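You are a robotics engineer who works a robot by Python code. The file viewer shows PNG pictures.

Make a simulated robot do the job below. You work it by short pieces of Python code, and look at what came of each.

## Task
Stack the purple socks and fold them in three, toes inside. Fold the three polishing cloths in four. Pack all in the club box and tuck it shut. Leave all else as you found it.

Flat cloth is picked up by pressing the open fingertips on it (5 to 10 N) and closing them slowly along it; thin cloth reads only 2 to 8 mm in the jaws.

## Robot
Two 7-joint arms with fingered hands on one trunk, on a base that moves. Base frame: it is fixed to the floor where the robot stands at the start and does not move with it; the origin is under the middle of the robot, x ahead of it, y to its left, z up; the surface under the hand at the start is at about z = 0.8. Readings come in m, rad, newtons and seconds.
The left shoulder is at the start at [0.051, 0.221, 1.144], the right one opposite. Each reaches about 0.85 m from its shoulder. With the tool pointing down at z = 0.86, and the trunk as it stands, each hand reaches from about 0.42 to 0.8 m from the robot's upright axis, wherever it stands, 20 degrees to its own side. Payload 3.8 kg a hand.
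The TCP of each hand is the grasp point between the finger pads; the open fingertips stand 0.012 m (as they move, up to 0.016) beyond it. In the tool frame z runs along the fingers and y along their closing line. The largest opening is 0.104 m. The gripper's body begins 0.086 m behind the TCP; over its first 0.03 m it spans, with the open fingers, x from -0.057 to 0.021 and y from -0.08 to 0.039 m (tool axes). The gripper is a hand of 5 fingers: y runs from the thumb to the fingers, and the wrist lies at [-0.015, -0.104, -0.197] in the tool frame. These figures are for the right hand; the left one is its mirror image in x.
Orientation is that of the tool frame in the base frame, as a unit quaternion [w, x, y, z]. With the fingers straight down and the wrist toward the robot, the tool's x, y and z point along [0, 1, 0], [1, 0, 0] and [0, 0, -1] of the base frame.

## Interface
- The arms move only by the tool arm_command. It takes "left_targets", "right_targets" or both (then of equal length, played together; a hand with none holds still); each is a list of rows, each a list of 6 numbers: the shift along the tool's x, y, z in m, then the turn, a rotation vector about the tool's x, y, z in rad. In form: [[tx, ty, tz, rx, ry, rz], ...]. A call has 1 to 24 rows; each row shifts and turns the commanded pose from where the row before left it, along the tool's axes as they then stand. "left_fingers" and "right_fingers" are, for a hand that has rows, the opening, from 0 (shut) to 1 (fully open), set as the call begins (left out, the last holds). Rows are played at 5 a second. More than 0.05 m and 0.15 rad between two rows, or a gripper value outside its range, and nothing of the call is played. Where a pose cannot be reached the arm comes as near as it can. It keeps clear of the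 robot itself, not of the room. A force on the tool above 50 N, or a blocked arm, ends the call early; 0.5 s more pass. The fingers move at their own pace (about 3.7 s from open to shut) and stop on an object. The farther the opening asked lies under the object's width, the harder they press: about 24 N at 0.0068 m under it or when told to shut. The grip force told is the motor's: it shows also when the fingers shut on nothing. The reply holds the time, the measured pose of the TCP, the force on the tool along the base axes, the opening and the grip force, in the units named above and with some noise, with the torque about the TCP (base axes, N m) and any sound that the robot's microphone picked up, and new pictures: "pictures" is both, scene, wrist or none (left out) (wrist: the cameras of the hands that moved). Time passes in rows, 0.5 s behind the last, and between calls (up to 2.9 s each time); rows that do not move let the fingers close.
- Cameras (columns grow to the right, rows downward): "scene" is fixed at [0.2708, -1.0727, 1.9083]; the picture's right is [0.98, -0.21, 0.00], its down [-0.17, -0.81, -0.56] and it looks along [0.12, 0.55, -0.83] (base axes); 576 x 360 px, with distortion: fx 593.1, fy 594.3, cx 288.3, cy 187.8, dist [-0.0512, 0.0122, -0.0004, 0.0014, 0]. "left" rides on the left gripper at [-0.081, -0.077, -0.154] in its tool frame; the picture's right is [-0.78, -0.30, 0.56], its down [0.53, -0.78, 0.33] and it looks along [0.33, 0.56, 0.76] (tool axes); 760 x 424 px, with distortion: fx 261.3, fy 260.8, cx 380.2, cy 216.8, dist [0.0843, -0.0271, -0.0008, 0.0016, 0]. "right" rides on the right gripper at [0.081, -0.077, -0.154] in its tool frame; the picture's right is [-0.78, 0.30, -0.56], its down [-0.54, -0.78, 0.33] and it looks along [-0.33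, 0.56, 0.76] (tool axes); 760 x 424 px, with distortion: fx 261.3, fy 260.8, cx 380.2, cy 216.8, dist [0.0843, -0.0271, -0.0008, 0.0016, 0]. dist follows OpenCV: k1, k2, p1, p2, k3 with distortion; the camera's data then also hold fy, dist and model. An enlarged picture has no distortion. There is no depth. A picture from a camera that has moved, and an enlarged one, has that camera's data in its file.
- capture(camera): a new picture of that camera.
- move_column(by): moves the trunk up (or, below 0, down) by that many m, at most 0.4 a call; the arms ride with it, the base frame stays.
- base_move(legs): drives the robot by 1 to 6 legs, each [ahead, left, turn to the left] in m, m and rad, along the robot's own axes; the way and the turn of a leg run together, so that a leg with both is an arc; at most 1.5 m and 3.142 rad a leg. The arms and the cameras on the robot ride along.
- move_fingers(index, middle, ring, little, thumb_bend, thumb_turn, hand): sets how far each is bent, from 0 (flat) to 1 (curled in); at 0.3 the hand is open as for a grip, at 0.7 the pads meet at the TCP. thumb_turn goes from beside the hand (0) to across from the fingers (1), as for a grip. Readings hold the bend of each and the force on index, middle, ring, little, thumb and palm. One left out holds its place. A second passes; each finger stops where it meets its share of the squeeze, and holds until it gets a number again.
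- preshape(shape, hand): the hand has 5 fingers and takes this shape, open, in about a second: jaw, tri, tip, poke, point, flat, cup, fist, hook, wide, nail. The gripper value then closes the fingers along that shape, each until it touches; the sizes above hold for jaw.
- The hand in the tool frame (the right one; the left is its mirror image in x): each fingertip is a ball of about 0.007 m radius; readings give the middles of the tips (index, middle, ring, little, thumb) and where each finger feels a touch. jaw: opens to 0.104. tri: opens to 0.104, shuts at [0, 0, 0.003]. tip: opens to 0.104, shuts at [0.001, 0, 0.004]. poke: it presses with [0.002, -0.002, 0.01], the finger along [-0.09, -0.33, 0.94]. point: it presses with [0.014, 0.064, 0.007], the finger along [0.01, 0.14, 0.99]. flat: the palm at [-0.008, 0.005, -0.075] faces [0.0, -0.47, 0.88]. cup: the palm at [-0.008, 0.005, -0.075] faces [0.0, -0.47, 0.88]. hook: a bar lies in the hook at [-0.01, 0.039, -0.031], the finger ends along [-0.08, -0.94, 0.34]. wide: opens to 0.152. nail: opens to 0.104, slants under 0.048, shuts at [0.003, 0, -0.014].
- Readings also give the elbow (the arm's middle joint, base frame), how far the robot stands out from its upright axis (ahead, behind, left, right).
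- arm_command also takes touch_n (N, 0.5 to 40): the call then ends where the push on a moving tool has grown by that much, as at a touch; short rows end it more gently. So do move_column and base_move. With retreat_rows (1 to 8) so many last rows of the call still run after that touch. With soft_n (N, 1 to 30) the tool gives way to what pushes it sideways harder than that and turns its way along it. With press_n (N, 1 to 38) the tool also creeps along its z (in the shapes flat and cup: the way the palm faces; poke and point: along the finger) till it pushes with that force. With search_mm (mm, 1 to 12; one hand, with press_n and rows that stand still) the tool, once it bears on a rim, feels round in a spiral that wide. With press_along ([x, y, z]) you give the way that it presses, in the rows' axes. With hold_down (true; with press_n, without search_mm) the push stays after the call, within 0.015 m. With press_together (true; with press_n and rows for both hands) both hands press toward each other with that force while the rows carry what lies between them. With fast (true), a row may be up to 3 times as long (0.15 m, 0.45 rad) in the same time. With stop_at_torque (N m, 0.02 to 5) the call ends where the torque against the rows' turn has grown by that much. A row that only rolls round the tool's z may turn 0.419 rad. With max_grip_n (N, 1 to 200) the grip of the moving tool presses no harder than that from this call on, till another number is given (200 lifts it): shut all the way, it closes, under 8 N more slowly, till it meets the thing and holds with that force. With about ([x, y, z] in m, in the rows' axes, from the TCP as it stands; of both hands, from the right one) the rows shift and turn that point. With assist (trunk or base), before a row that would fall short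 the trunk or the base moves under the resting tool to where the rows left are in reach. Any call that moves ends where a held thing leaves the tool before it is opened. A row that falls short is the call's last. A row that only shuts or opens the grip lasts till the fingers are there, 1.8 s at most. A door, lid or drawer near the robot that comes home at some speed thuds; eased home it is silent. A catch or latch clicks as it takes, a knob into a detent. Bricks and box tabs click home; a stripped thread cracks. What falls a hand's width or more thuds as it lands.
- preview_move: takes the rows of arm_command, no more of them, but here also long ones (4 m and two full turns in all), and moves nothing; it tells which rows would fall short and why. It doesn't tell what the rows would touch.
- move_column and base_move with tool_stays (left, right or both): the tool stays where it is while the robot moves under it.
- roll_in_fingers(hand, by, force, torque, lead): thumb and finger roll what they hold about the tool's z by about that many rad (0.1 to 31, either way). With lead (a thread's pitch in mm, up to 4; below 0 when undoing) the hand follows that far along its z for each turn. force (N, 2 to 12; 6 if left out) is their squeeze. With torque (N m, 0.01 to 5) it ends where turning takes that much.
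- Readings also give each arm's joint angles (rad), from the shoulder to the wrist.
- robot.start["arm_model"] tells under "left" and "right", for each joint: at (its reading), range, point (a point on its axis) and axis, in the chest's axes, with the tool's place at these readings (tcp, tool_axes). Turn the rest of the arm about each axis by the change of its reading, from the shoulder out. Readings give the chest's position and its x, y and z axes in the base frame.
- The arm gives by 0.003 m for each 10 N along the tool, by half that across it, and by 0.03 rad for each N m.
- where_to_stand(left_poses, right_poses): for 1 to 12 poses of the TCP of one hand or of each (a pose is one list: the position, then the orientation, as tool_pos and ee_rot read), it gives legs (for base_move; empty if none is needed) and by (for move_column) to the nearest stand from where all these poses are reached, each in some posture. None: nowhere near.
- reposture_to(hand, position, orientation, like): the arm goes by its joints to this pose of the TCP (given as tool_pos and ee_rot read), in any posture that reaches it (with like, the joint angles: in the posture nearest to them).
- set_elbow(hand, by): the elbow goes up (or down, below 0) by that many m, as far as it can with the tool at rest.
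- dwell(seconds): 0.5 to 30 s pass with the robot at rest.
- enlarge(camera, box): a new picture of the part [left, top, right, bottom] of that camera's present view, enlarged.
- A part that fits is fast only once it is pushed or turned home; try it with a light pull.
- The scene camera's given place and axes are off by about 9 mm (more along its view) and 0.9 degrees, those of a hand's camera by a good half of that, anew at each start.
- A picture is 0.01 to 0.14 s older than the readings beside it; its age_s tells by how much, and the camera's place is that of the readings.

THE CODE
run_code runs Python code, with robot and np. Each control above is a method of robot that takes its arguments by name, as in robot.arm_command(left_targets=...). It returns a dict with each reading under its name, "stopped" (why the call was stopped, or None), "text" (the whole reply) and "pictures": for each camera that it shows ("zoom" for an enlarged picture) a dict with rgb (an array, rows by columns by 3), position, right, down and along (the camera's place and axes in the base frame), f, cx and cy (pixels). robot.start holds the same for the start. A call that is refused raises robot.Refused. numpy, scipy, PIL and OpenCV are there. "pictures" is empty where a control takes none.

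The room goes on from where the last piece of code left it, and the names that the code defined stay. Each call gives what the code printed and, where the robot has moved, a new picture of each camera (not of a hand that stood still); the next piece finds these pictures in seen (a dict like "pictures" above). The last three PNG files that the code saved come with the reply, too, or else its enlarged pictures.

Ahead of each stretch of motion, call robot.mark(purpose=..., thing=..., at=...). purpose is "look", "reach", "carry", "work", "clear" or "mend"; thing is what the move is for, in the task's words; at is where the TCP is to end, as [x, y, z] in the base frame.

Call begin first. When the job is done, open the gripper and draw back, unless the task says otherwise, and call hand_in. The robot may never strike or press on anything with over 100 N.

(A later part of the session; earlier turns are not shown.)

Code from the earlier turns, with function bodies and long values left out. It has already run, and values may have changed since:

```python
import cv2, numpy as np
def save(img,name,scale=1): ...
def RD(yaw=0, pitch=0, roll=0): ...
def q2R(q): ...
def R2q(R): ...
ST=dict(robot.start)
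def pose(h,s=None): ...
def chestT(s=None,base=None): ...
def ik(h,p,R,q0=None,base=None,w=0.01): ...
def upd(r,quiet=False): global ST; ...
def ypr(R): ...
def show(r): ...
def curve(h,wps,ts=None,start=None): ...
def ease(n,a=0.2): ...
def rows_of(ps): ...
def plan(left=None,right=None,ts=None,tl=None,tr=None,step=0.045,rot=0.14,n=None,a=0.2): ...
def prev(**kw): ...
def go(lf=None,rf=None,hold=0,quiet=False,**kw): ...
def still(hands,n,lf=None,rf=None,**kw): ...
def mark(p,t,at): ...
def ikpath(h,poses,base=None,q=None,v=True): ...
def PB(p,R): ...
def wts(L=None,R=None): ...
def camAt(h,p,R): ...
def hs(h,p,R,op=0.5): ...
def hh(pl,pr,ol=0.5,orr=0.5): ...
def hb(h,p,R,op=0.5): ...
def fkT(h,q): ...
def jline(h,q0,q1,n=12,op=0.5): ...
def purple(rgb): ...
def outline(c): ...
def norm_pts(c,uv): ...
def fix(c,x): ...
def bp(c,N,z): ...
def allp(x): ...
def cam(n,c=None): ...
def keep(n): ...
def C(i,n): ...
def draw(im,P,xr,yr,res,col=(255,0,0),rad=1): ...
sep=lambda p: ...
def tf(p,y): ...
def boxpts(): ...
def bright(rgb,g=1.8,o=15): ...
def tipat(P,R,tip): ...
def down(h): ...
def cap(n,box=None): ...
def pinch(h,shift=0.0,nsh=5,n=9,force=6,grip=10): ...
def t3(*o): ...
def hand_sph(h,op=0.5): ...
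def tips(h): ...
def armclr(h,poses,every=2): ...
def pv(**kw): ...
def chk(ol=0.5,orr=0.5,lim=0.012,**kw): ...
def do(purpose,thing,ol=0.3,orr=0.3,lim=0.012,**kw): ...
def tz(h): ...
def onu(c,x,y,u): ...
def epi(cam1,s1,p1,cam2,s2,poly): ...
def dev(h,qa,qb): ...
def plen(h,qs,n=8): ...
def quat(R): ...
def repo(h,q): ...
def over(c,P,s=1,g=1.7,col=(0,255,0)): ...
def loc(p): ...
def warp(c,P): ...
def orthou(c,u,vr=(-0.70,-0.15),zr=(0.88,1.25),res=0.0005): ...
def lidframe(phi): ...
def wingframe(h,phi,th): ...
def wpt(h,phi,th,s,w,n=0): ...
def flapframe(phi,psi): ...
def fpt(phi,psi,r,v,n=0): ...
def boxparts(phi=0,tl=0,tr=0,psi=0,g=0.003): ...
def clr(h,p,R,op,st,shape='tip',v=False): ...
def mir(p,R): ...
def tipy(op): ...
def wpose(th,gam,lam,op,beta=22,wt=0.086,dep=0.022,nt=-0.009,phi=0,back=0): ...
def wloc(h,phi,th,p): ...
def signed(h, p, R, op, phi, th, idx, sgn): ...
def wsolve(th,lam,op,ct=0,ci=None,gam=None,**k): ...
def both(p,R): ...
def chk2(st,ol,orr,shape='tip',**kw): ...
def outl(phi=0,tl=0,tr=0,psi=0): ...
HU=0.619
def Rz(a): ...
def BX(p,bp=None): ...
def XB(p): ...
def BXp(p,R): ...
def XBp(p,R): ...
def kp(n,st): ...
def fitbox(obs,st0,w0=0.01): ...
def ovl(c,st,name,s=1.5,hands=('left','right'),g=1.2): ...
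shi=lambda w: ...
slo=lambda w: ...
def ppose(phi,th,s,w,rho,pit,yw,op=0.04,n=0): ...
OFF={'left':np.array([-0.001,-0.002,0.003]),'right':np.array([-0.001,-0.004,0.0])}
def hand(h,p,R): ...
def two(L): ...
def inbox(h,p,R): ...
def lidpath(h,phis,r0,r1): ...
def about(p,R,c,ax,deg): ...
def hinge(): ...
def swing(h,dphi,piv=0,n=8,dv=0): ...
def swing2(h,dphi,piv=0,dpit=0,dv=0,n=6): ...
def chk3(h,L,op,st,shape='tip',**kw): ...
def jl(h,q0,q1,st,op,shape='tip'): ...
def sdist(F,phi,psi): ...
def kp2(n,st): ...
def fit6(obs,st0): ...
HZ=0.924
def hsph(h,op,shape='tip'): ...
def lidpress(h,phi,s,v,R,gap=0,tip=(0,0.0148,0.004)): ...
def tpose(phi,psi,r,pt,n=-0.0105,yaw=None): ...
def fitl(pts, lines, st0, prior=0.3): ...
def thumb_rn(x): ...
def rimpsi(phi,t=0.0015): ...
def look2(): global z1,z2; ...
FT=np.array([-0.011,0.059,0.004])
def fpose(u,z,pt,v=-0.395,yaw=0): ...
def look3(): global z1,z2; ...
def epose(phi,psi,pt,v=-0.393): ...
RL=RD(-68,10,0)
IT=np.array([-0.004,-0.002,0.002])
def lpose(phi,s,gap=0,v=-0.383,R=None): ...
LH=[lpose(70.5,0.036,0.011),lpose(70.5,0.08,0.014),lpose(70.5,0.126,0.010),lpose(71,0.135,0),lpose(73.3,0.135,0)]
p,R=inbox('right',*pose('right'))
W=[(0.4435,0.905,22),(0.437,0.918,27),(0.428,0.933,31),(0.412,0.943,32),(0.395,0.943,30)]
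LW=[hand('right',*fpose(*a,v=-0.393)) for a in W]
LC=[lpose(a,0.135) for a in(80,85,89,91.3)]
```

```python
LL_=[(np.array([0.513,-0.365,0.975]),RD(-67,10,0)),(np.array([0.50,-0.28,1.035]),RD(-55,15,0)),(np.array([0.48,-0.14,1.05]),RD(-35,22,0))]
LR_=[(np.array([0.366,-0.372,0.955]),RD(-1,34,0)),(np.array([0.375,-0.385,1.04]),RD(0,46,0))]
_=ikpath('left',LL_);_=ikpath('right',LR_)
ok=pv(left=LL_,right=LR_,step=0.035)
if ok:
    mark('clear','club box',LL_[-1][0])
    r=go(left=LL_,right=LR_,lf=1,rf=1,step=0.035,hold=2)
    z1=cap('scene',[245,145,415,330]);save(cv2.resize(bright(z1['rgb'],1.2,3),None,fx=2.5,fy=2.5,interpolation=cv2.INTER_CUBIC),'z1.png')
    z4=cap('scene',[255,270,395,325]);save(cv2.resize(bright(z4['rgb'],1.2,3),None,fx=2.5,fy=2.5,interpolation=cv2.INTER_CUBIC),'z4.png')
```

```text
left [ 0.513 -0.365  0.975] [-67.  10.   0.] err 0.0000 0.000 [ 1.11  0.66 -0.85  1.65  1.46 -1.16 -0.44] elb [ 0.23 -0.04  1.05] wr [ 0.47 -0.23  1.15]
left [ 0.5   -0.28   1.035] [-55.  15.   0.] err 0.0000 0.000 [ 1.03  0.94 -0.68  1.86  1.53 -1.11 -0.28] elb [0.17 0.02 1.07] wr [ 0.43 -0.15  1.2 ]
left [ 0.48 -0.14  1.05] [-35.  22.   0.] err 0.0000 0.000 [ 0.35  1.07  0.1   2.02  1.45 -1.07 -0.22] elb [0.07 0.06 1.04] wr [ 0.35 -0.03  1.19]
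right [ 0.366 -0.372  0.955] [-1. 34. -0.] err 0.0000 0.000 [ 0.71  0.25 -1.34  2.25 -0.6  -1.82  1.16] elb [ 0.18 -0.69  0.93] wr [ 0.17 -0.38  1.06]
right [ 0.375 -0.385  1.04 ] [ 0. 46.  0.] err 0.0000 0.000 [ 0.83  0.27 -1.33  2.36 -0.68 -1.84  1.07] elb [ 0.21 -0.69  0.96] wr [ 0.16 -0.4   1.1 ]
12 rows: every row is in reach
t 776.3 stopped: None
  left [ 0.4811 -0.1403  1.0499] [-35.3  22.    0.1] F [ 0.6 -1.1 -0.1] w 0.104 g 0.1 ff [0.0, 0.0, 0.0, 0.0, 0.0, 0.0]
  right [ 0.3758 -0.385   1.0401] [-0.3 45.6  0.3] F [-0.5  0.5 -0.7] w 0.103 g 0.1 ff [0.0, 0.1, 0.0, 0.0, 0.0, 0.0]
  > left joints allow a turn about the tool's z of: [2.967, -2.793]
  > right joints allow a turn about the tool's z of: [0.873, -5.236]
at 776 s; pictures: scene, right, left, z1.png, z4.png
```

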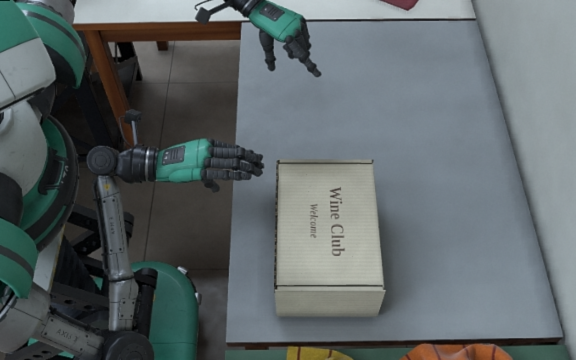

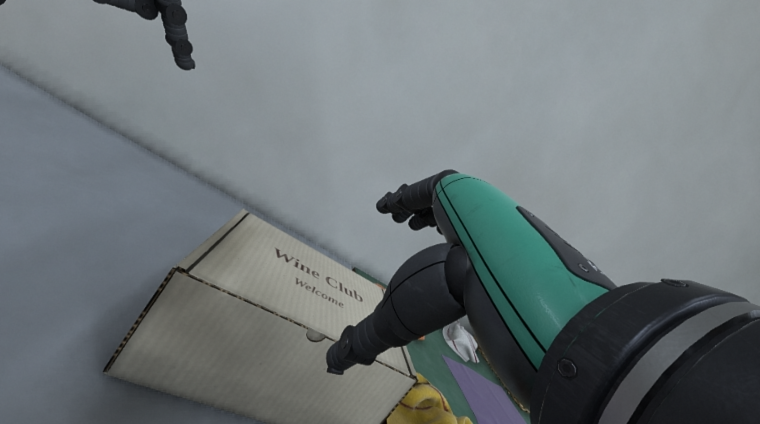

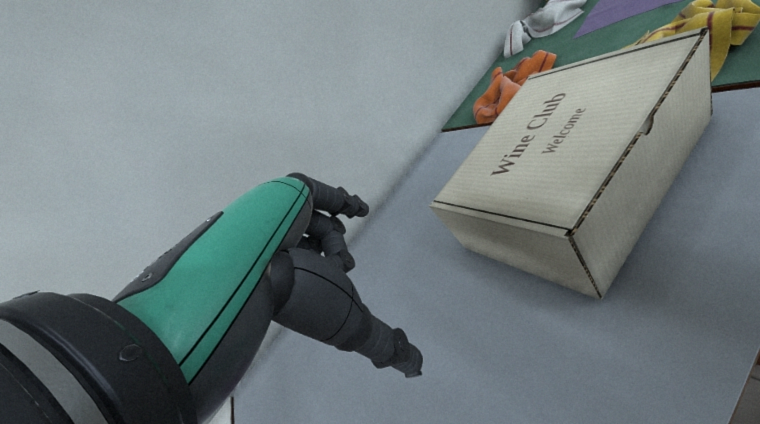

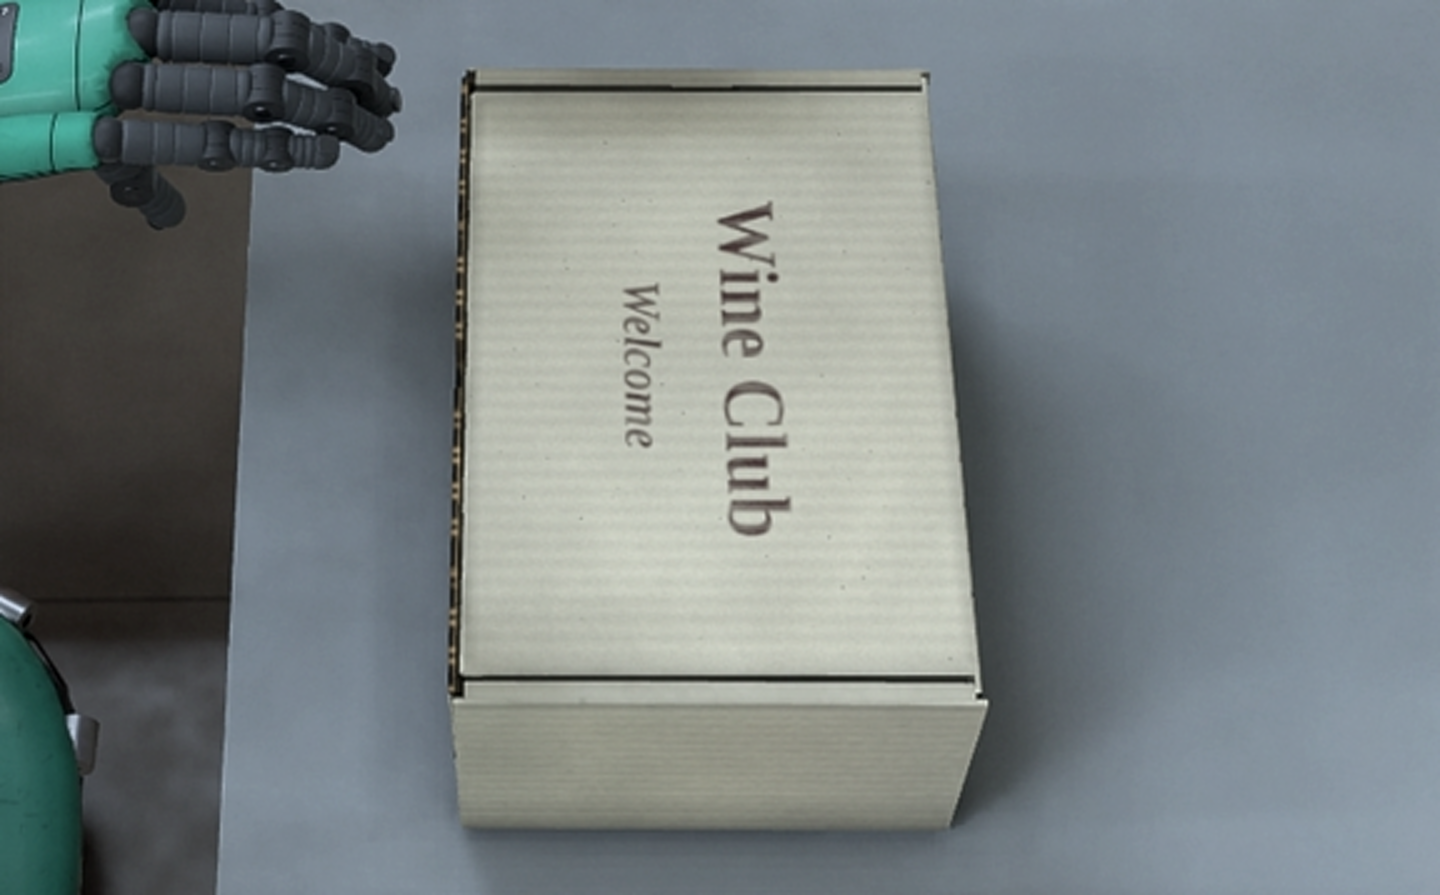

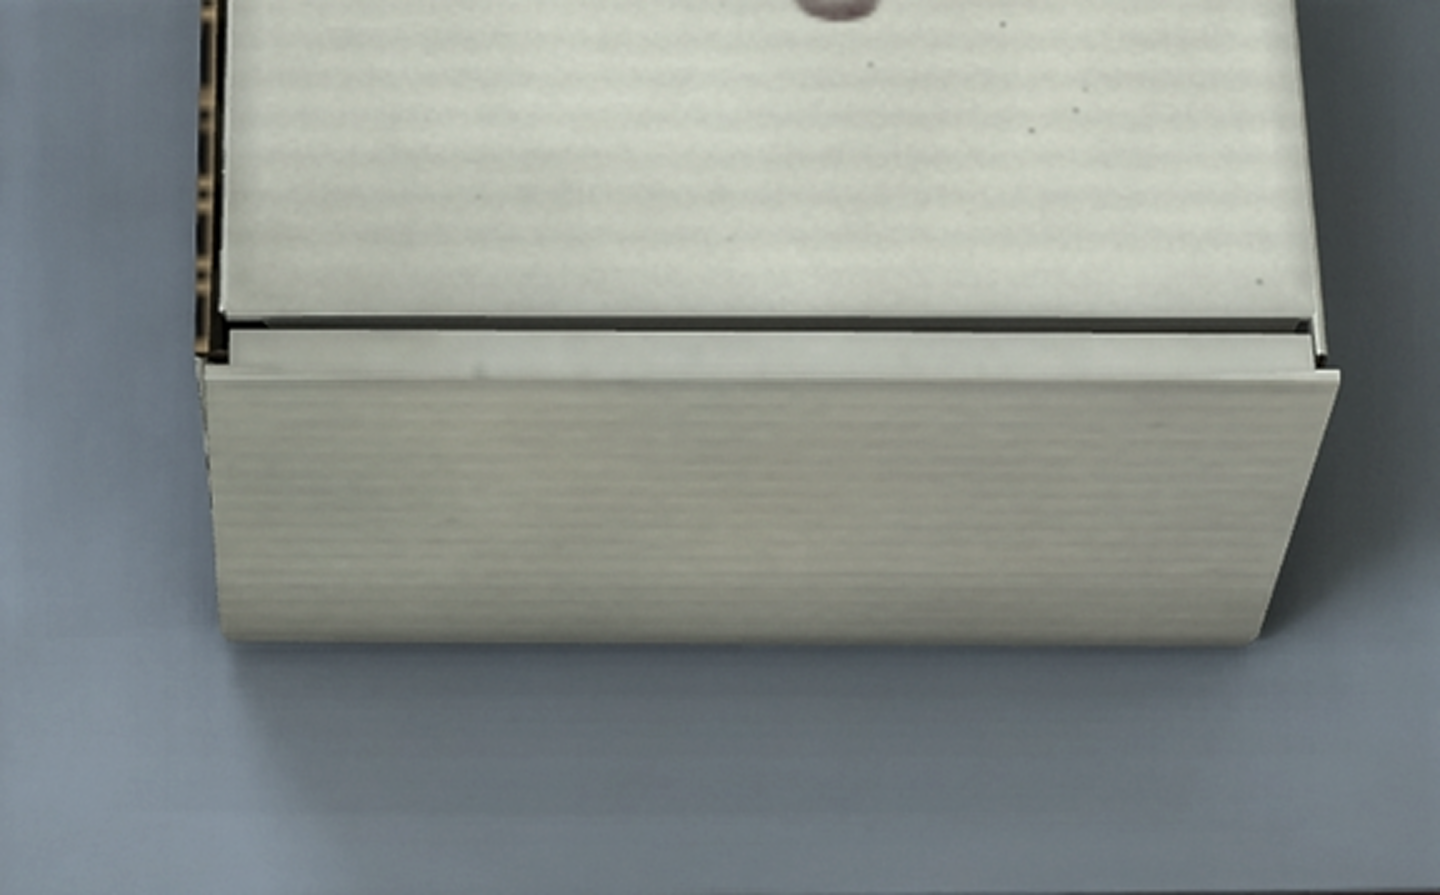

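```python
r=upd(robot.dwell(seconds=4),quiet=True)
a=cap('left',[420,10,740,310]);save(cv2.resize(bright(a['rgb'],1.2,3),None,fx=1.5,fy=1.5,interpolation=cv2.INTER_CUBIC),'a.png')
b=cap('right',[90,190,440,424]);save(cv2.resize(bright(b['rgb'],1.3,3),None,fx=1.5,fy=1.5,interpolation=cv2.INTER_CUBIC),'b.png')
c=cap('scene');s0=robot.start['pictures']['scene']['rgb']
save(cv2.resize(np.hstack([s0,c['rgb']]),None,fx=1.4,fy=1.4,interpolation=cv2.INTER_CUBIC),'c.png')
```

```text
at 780 s; pictures: scene, a.png, b.png, c.png
```

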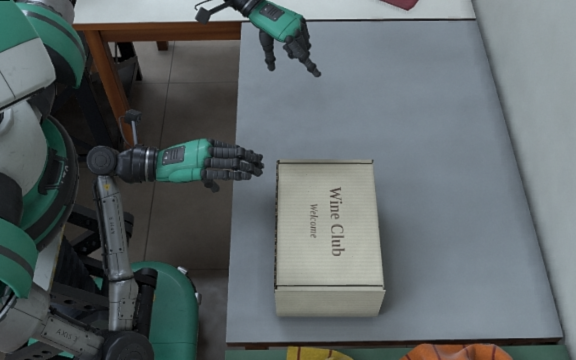

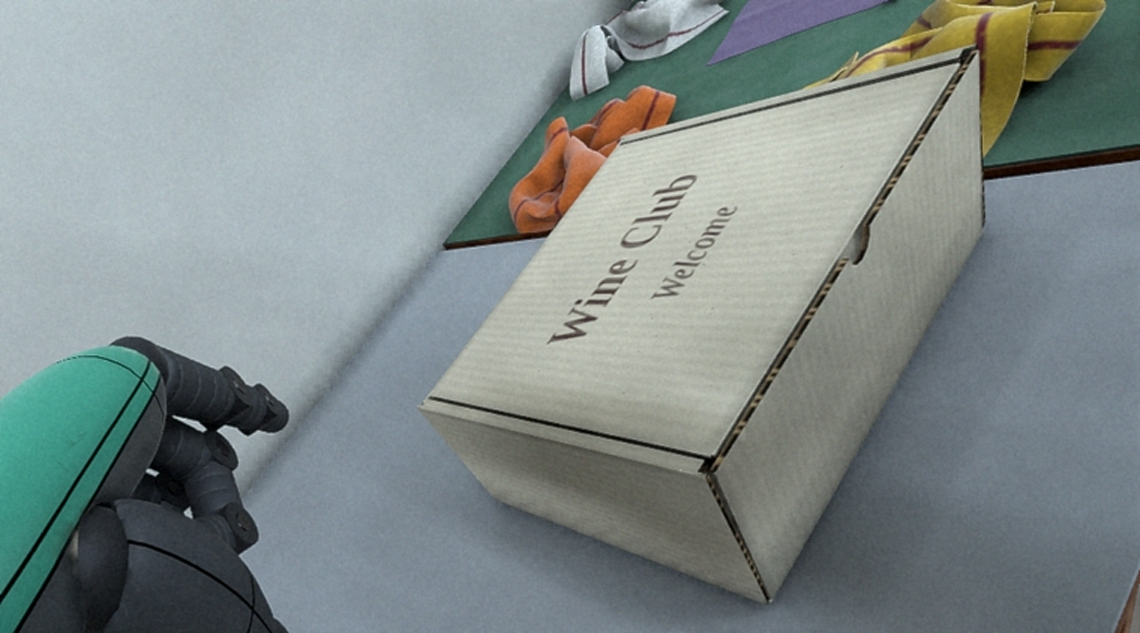

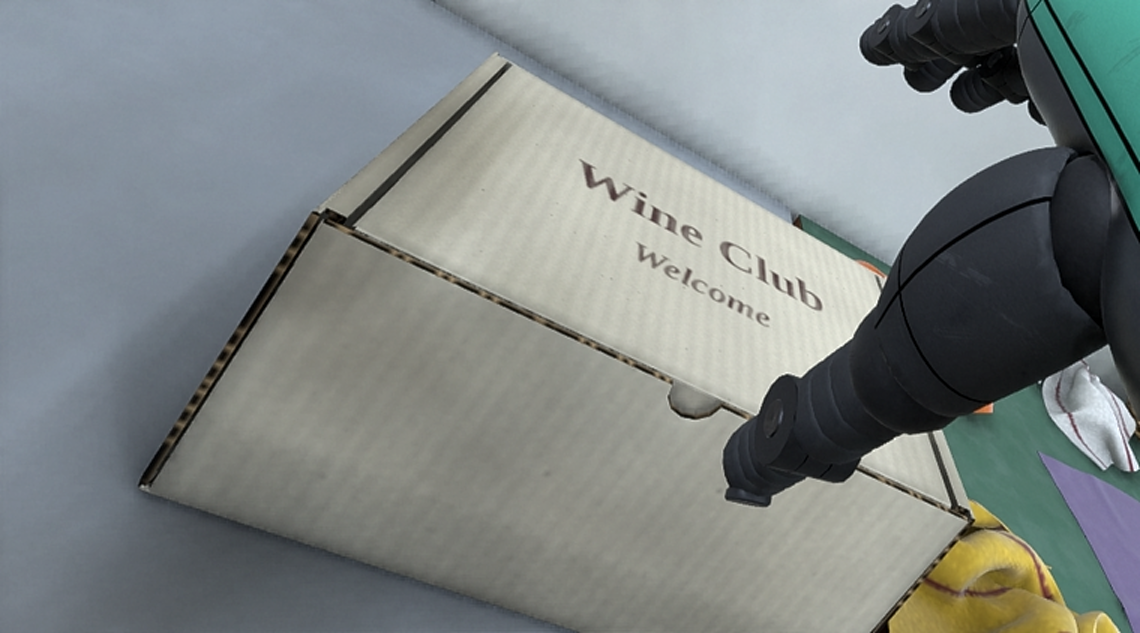

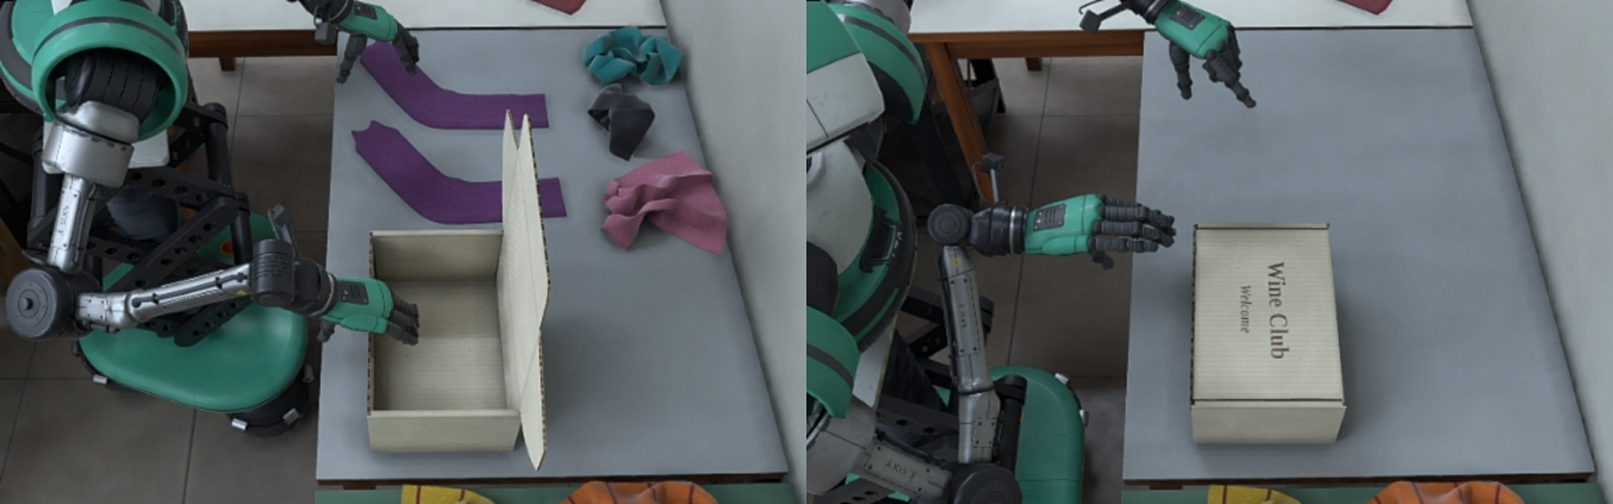

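Request:
hand_in()

```text
Handed in.
```

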